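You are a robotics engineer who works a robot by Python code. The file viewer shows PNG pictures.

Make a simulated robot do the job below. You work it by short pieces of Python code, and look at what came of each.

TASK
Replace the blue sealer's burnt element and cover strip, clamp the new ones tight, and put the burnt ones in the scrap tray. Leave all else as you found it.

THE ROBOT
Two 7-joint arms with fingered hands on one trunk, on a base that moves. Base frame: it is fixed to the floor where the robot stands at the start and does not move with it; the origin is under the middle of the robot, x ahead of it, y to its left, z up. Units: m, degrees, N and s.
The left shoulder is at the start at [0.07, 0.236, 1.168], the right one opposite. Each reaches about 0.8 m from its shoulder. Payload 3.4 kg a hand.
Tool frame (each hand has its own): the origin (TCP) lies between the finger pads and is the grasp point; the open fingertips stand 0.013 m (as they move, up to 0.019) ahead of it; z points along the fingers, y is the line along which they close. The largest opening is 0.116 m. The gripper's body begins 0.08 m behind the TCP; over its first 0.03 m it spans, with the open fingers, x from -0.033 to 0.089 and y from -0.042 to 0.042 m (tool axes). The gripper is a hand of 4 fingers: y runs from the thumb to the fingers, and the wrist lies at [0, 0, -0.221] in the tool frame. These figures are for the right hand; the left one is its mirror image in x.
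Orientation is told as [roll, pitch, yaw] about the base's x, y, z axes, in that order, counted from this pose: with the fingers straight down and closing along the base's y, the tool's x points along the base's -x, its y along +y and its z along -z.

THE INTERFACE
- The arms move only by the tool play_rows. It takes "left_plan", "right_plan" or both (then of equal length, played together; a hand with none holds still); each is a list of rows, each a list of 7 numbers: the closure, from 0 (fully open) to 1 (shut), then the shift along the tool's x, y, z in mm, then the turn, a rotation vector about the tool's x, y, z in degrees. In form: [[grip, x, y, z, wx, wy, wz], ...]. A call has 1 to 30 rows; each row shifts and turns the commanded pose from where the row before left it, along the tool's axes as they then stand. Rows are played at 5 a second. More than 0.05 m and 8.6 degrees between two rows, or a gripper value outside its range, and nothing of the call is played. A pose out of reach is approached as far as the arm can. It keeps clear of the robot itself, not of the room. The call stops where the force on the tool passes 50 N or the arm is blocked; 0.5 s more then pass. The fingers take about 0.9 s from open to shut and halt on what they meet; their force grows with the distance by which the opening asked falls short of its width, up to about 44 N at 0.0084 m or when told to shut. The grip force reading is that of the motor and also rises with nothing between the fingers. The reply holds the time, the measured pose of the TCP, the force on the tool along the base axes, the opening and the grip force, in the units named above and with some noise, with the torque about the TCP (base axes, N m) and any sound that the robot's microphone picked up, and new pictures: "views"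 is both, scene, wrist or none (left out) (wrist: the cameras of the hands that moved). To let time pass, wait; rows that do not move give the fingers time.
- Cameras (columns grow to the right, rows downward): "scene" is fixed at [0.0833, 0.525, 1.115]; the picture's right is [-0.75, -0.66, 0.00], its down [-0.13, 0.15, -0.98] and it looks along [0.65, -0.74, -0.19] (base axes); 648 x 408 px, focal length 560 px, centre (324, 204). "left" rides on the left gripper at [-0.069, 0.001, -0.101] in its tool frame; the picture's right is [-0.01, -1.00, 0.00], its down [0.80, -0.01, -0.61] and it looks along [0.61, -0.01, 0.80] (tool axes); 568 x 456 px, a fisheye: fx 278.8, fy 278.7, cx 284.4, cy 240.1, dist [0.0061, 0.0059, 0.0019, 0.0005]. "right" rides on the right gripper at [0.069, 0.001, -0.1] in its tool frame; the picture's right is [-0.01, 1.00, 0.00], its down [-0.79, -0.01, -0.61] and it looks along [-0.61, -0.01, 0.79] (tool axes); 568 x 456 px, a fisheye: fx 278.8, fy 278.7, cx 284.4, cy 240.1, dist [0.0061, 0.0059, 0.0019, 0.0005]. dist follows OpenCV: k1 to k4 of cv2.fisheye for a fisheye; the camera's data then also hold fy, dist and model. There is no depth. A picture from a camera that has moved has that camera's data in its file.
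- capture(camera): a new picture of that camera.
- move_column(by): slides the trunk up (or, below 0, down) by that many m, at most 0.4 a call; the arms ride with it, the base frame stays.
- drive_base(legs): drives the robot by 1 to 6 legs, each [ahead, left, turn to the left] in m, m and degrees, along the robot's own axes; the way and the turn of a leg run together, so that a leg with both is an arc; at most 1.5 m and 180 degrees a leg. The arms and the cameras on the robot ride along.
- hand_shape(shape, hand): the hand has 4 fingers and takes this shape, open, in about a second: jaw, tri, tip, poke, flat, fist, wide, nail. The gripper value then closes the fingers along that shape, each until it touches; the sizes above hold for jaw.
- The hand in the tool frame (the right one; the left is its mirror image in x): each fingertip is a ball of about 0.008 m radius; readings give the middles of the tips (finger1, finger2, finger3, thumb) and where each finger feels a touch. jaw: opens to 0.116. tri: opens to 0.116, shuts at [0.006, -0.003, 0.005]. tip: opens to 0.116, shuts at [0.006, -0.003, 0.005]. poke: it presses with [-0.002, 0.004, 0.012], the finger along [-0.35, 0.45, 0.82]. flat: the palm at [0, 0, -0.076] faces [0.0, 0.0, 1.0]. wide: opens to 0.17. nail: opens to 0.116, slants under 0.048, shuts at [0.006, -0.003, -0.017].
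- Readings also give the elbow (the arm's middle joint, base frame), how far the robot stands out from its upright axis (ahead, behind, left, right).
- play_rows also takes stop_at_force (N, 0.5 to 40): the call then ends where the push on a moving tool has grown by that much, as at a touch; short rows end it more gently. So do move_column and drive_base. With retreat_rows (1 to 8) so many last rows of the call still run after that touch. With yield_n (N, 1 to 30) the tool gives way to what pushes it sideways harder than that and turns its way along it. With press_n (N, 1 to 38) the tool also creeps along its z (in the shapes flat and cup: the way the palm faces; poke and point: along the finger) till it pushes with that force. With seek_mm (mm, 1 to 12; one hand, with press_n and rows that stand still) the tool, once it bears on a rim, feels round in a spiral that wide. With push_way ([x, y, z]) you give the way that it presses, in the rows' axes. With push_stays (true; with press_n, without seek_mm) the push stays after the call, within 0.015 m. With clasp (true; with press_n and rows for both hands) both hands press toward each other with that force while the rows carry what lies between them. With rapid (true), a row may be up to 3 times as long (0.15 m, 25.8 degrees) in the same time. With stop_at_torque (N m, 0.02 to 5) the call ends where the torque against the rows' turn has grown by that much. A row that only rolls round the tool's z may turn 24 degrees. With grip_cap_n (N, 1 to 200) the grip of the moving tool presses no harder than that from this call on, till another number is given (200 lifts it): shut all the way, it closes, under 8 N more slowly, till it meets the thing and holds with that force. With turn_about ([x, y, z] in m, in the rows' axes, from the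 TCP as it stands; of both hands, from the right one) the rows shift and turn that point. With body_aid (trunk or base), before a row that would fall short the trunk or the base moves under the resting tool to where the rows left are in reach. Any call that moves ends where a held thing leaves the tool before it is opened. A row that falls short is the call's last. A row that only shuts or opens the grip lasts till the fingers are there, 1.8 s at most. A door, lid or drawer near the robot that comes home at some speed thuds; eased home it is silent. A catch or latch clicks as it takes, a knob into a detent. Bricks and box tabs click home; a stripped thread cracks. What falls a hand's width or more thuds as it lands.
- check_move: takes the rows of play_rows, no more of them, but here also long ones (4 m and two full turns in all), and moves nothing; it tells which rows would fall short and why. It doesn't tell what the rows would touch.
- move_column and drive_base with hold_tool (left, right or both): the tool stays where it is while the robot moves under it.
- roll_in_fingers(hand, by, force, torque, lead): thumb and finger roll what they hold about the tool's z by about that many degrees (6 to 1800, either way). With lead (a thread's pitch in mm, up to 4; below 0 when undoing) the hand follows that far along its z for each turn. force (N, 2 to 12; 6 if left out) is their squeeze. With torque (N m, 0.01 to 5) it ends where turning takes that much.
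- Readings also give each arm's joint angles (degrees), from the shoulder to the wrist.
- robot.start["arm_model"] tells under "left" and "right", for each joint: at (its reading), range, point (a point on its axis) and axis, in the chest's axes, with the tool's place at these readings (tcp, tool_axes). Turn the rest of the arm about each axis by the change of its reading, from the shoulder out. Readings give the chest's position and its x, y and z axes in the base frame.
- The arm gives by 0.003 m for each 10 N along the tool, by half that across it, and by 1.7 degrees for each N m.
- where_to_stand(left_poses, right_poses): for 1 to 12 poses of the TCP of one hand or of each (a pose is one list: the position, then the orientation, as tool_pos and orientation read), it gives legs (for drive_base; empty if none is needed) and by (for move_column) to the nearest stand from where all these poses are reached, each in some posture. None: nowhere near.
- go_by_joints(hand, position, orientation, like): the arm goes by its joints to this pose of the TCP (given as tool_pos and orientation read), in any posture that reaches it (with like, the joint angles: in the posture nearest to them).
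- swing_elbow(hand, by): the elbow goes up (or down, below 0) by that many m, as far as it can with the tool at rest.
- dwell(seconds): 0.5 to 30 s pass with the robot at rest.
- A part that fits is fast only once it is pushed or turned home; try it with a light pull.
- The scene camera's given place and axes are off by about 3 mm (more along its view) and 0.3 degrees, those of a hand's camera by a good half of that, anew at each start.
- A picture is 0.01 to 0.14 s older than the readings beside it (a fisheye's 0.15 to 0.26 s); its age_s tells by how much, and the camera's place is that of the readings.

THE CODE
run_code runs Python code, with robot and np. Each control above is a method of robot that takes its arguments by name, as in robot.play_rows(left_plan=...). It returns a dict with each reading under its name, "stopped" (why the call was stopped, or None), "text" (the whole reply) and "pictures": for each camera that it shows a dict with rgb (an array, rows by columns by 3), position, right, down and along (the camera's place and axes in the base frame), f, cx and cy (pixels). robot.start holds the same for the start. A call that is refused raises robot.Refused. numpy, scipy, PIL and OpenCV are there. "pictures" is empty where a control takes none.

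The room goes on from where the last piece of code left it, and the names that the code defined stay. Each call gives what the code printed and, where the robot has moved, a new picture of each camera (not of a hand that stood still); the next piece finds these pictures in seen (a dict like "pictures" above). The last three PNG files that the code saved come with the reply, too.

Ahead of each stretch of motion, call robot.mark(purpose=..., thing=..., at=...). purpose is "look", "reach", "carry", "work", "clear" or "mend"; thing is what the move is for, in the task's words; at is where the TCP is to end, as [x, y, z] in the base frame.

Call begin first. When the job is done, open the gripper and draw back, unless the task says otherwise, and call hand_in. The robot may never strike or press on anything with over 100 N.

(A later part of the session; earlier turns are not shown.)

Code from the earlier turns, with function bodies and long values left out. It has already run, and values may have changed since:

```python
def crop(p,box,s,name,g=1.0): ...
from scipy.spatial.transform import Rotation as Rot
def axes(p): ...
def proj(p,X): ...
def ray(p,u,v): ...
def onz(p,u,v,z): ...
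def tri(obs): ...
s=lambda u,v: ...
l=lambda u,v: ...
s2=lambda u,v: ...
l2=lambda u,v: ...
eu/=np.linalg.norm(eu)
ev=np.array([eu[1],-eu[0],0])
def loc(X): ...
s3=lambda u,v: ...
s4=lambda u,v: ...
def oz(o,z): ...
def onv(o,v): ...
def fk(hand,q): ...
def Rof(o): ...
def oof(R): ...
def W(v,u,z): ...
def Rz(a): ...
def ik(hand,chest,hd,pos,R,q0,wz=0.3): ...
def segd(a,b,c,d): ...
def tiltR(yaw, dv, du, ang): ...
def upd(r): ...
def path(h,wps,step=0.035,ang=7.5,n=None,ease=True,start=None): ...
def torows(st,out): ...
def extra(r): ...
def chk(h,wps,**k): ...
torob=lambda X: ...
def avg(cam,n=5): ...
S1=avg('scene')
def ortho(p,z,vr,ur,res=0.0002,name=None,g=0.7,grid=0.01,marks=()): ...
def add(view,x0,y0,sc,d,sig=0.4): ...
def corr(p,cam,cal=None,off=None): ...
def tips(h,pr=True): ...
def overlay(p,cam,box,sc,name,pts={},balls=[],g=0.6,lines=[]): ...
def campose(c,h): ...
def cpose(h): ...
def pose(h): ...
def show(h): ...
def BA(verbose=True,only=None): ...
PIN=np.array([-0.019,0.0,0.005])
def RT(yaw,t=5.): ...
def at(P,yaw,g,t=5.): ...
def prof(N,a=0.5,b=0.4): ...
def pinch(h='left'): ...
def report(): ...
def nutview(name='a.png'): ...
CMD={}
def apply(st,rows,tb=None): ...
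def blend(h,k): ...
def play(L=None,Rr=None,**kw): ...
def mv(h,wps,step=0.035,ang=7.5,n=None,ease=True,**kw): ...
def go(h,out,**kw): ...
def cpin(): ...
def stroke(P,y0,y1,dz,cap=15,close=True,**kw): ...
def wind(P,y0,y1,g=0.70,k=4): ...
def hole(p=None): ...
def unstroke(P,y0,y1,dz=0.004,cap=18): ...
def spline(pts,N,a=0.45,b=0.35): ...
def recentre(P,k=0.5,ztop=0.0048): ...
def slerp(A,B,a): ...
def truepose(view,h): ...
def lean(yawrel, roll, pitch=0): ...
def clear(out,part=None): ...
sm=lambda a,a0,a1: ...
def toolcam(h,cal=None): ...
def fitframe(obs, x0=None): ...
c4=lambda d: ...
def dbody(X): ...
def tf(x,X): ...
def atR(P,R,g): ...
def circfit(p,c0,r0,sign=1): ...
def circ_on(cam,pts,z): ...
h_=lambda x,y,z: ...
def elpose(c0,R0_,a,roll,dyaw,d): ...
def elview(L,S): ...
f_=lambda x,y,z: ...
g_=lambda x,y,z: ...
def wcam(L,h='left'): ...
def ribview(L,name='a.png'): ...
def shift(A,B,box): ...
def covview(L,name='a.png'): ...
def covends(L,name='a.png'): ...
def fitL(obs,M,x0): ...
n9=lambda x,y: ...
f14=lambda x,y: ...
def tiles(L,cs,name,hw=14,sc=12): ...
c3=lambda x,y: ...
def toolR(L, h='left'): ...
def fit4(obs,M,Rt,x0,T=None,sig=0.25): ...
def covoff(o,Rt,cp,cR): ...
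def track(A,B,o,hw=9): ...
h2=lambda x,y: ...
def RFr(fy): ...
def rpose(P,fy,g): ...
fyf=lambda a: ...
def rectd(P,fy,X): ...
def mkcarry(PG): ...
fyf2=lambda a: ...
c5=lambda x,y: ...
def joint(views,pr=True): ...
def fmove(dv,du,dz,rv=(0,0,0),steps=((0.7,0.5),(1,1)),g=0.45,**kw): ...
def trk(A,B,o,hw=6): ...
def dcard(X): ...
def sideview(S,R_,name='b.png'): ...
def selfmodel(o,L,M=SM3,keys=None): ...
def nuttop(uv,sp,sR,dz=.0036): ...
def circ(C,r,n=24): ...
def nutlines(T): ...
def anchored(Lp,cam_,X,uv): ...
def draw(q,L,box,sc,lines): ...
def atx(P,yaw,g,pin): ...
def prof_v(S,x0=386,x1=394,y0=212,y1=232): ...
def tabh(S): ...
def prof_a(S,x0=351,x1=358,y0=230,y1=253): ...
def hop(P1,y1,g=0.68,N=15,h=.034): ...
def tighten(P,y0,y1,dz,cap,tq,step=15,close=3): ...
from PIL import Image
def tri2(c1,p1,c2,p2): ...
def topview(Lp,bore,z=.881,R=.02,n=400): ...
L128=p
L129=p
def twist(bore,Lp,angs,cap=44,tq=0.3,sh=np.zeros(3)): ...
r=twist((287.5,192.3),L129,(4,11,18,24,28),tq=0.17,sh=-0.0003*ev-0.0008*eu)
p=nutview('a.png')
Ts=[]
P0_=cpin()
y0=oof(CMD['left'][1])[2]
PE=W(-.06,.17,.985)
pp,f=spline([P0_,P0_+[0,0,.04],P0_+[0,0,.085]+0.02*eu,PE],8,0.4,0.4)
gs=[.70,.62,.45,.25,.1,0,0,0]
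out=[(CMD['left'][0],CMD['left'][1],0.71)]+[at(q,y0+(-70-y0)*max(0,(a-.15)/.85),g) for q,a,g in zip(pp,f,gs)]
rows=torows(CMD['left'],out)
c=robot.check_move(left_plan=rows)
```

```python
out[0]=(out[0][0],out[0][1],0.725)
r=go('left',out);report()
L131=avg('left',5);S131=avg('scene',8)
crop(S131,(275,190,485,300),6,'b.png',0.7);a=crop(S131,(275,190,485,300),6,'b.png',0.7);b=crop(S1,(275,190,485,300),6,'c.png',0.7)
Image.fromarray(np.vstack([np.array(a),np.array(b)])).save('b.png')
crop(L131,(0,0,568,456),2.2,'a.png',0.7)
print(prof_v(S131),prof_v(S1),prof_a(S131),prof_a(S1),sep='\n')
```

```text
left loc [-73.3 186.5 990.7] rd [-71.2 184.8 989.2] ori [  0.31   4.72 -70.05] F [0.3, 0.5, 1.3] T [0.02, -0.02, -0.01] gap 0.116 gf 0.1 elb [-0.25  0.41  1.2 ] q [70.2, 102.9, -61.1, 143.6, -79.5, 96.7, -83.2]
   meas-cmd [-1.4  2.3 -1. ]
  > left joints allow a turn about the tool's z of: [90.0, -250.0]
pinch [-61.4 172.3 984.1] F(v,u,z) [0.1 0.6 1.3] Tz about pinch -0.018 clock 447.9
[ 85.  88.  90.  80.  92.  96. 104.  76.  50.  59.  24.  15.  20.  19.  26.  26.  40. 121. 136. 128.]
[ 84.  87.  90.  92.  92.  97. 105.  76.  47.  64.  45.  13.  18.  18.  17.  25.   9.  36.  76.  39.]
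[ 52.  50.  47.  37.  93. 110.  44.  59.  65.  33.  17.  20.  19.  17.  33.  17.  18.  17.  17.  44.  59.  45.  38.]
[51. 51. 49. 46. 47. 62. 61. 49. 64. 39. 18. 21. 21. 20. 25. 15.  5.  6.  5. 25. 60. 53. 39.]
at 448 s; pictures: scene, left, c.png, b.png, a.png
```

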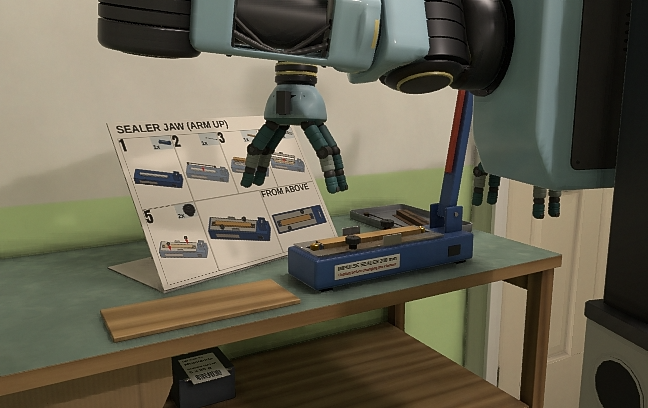

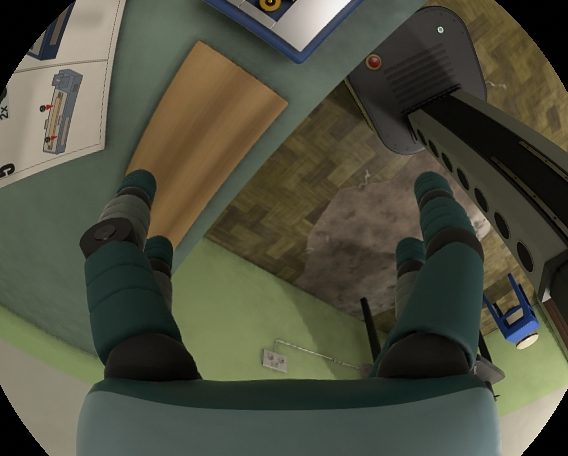

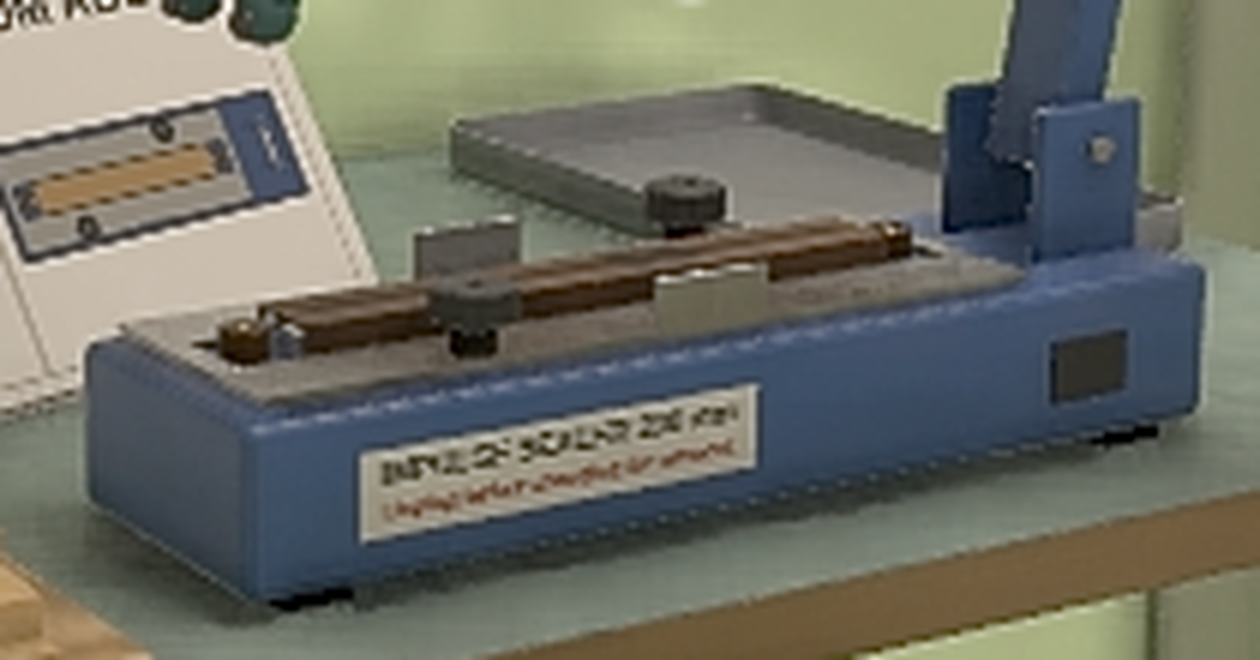

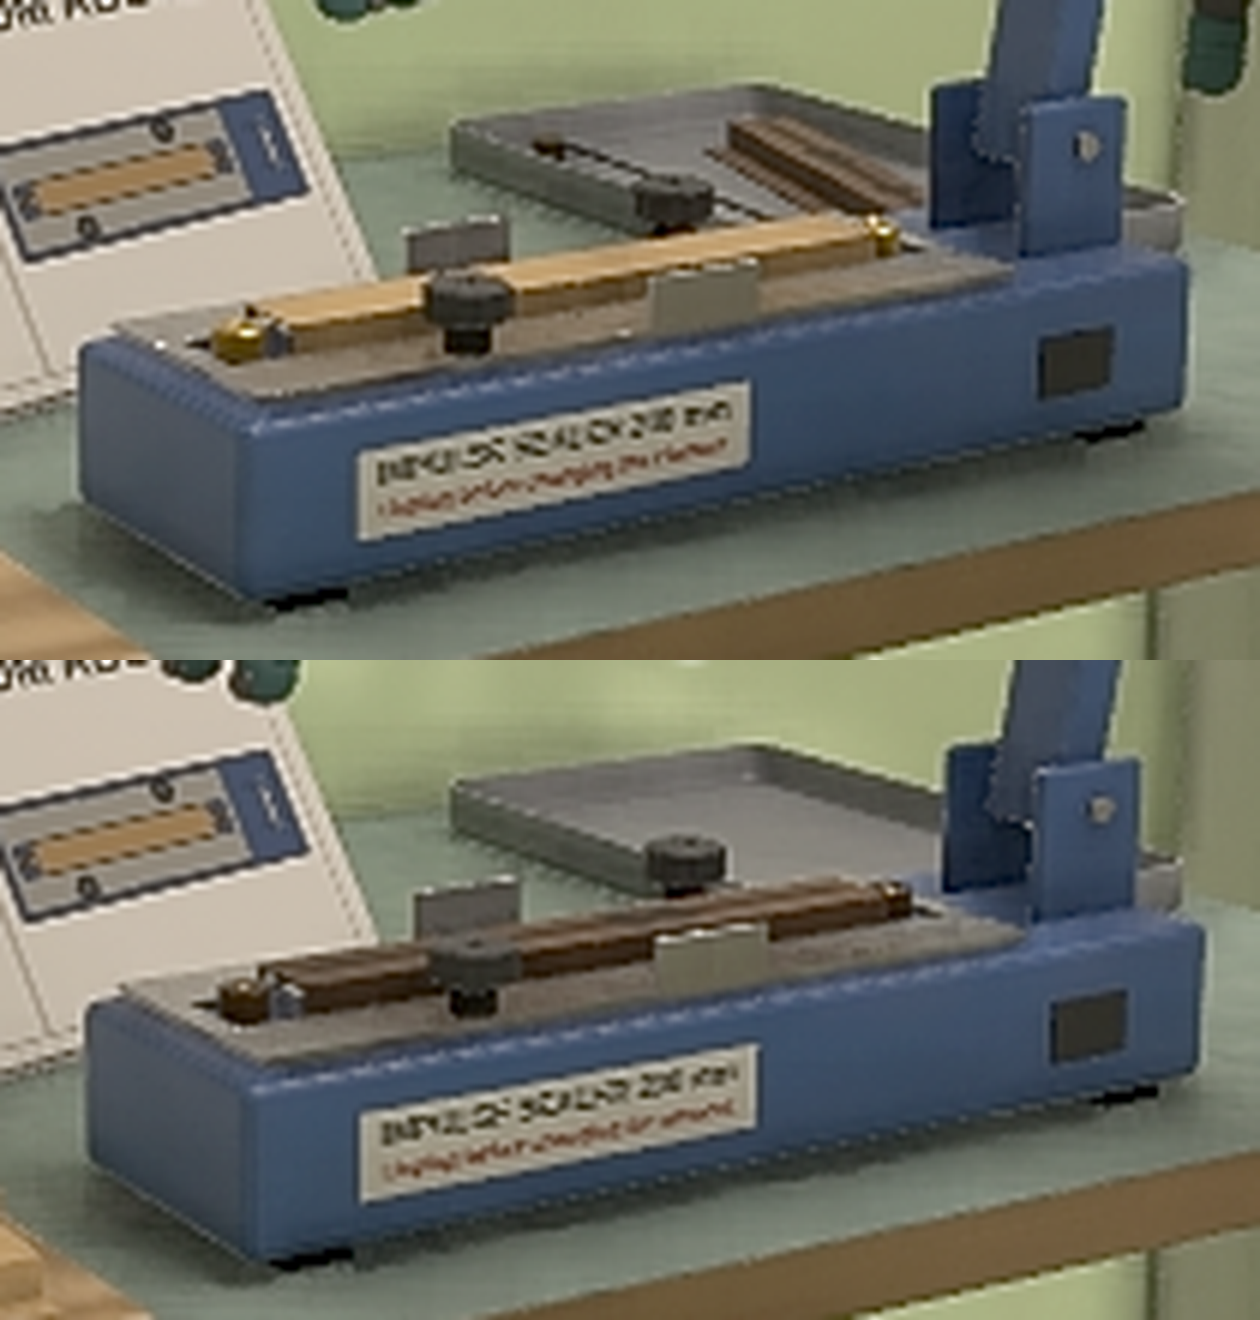

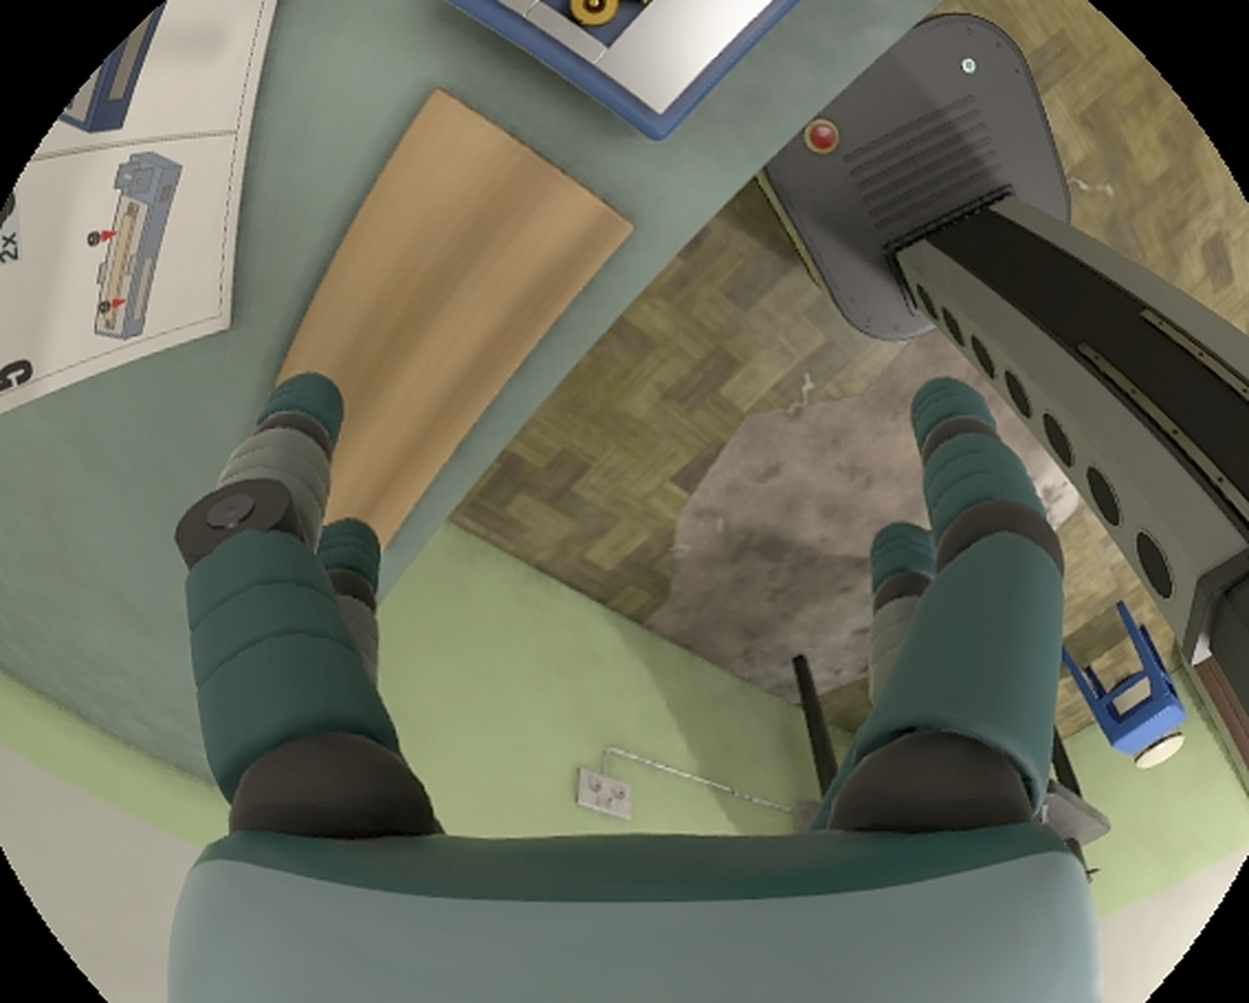

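```python
R131=avg('right',5);crop(R131,(0,0,568,456),2.2,'a.png',0.7)
for nm,box in dict(nutA=(345,233,363,251),tabN=(382,232,404,247),nutB=(380,217,398,229),tabF=(342,224,364,236),label=(333,252,403,282),bracket=(445,205,468,235)).items():
    print(nm,shift(S1,S131,box))
crop(S131,(340,195,480,245),9,'b.png',0.7)
```

```text
nutA (array([-0.83, -0.33]), 0.77)
tabN (array([-2., -6.]), 0.31)
nutB (array([-2.  , -0.33]), 0.89)
tabF (array([-1.83, -0.17]), 0.71)
label (array([-1.17, -0.17]), 0.92)
bracket (array([-2.33, -0.5 ]), 0.91)
at 448 s; pictures: a.png, b.png
```

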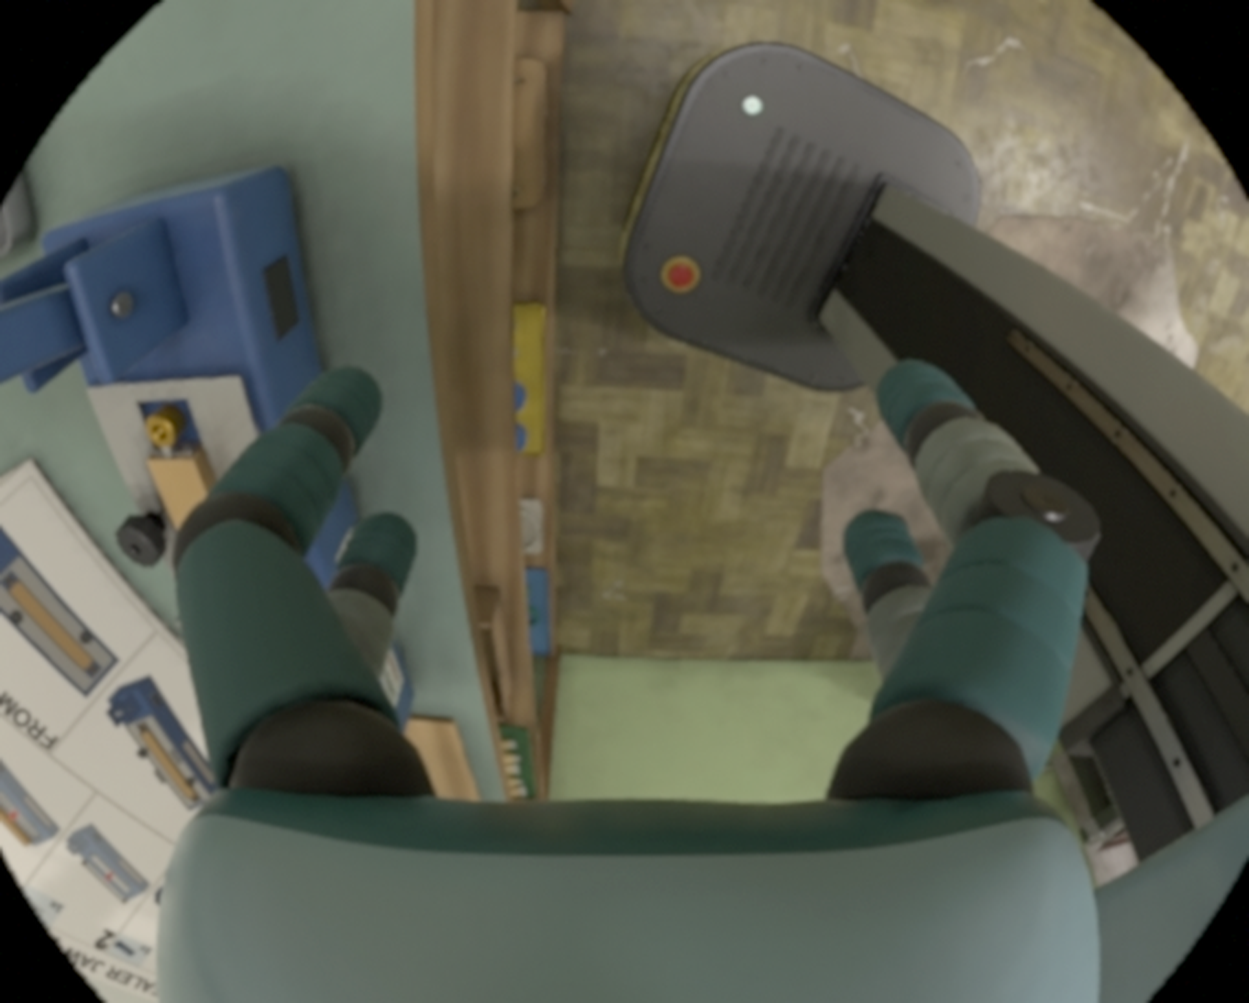

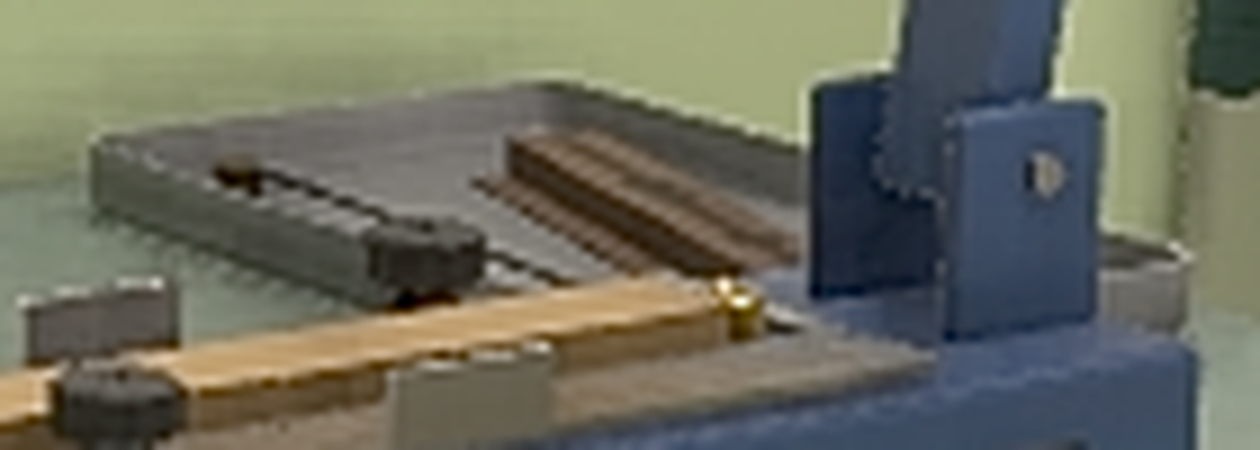

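Request:
hand_in()

```text
Handed in.
```

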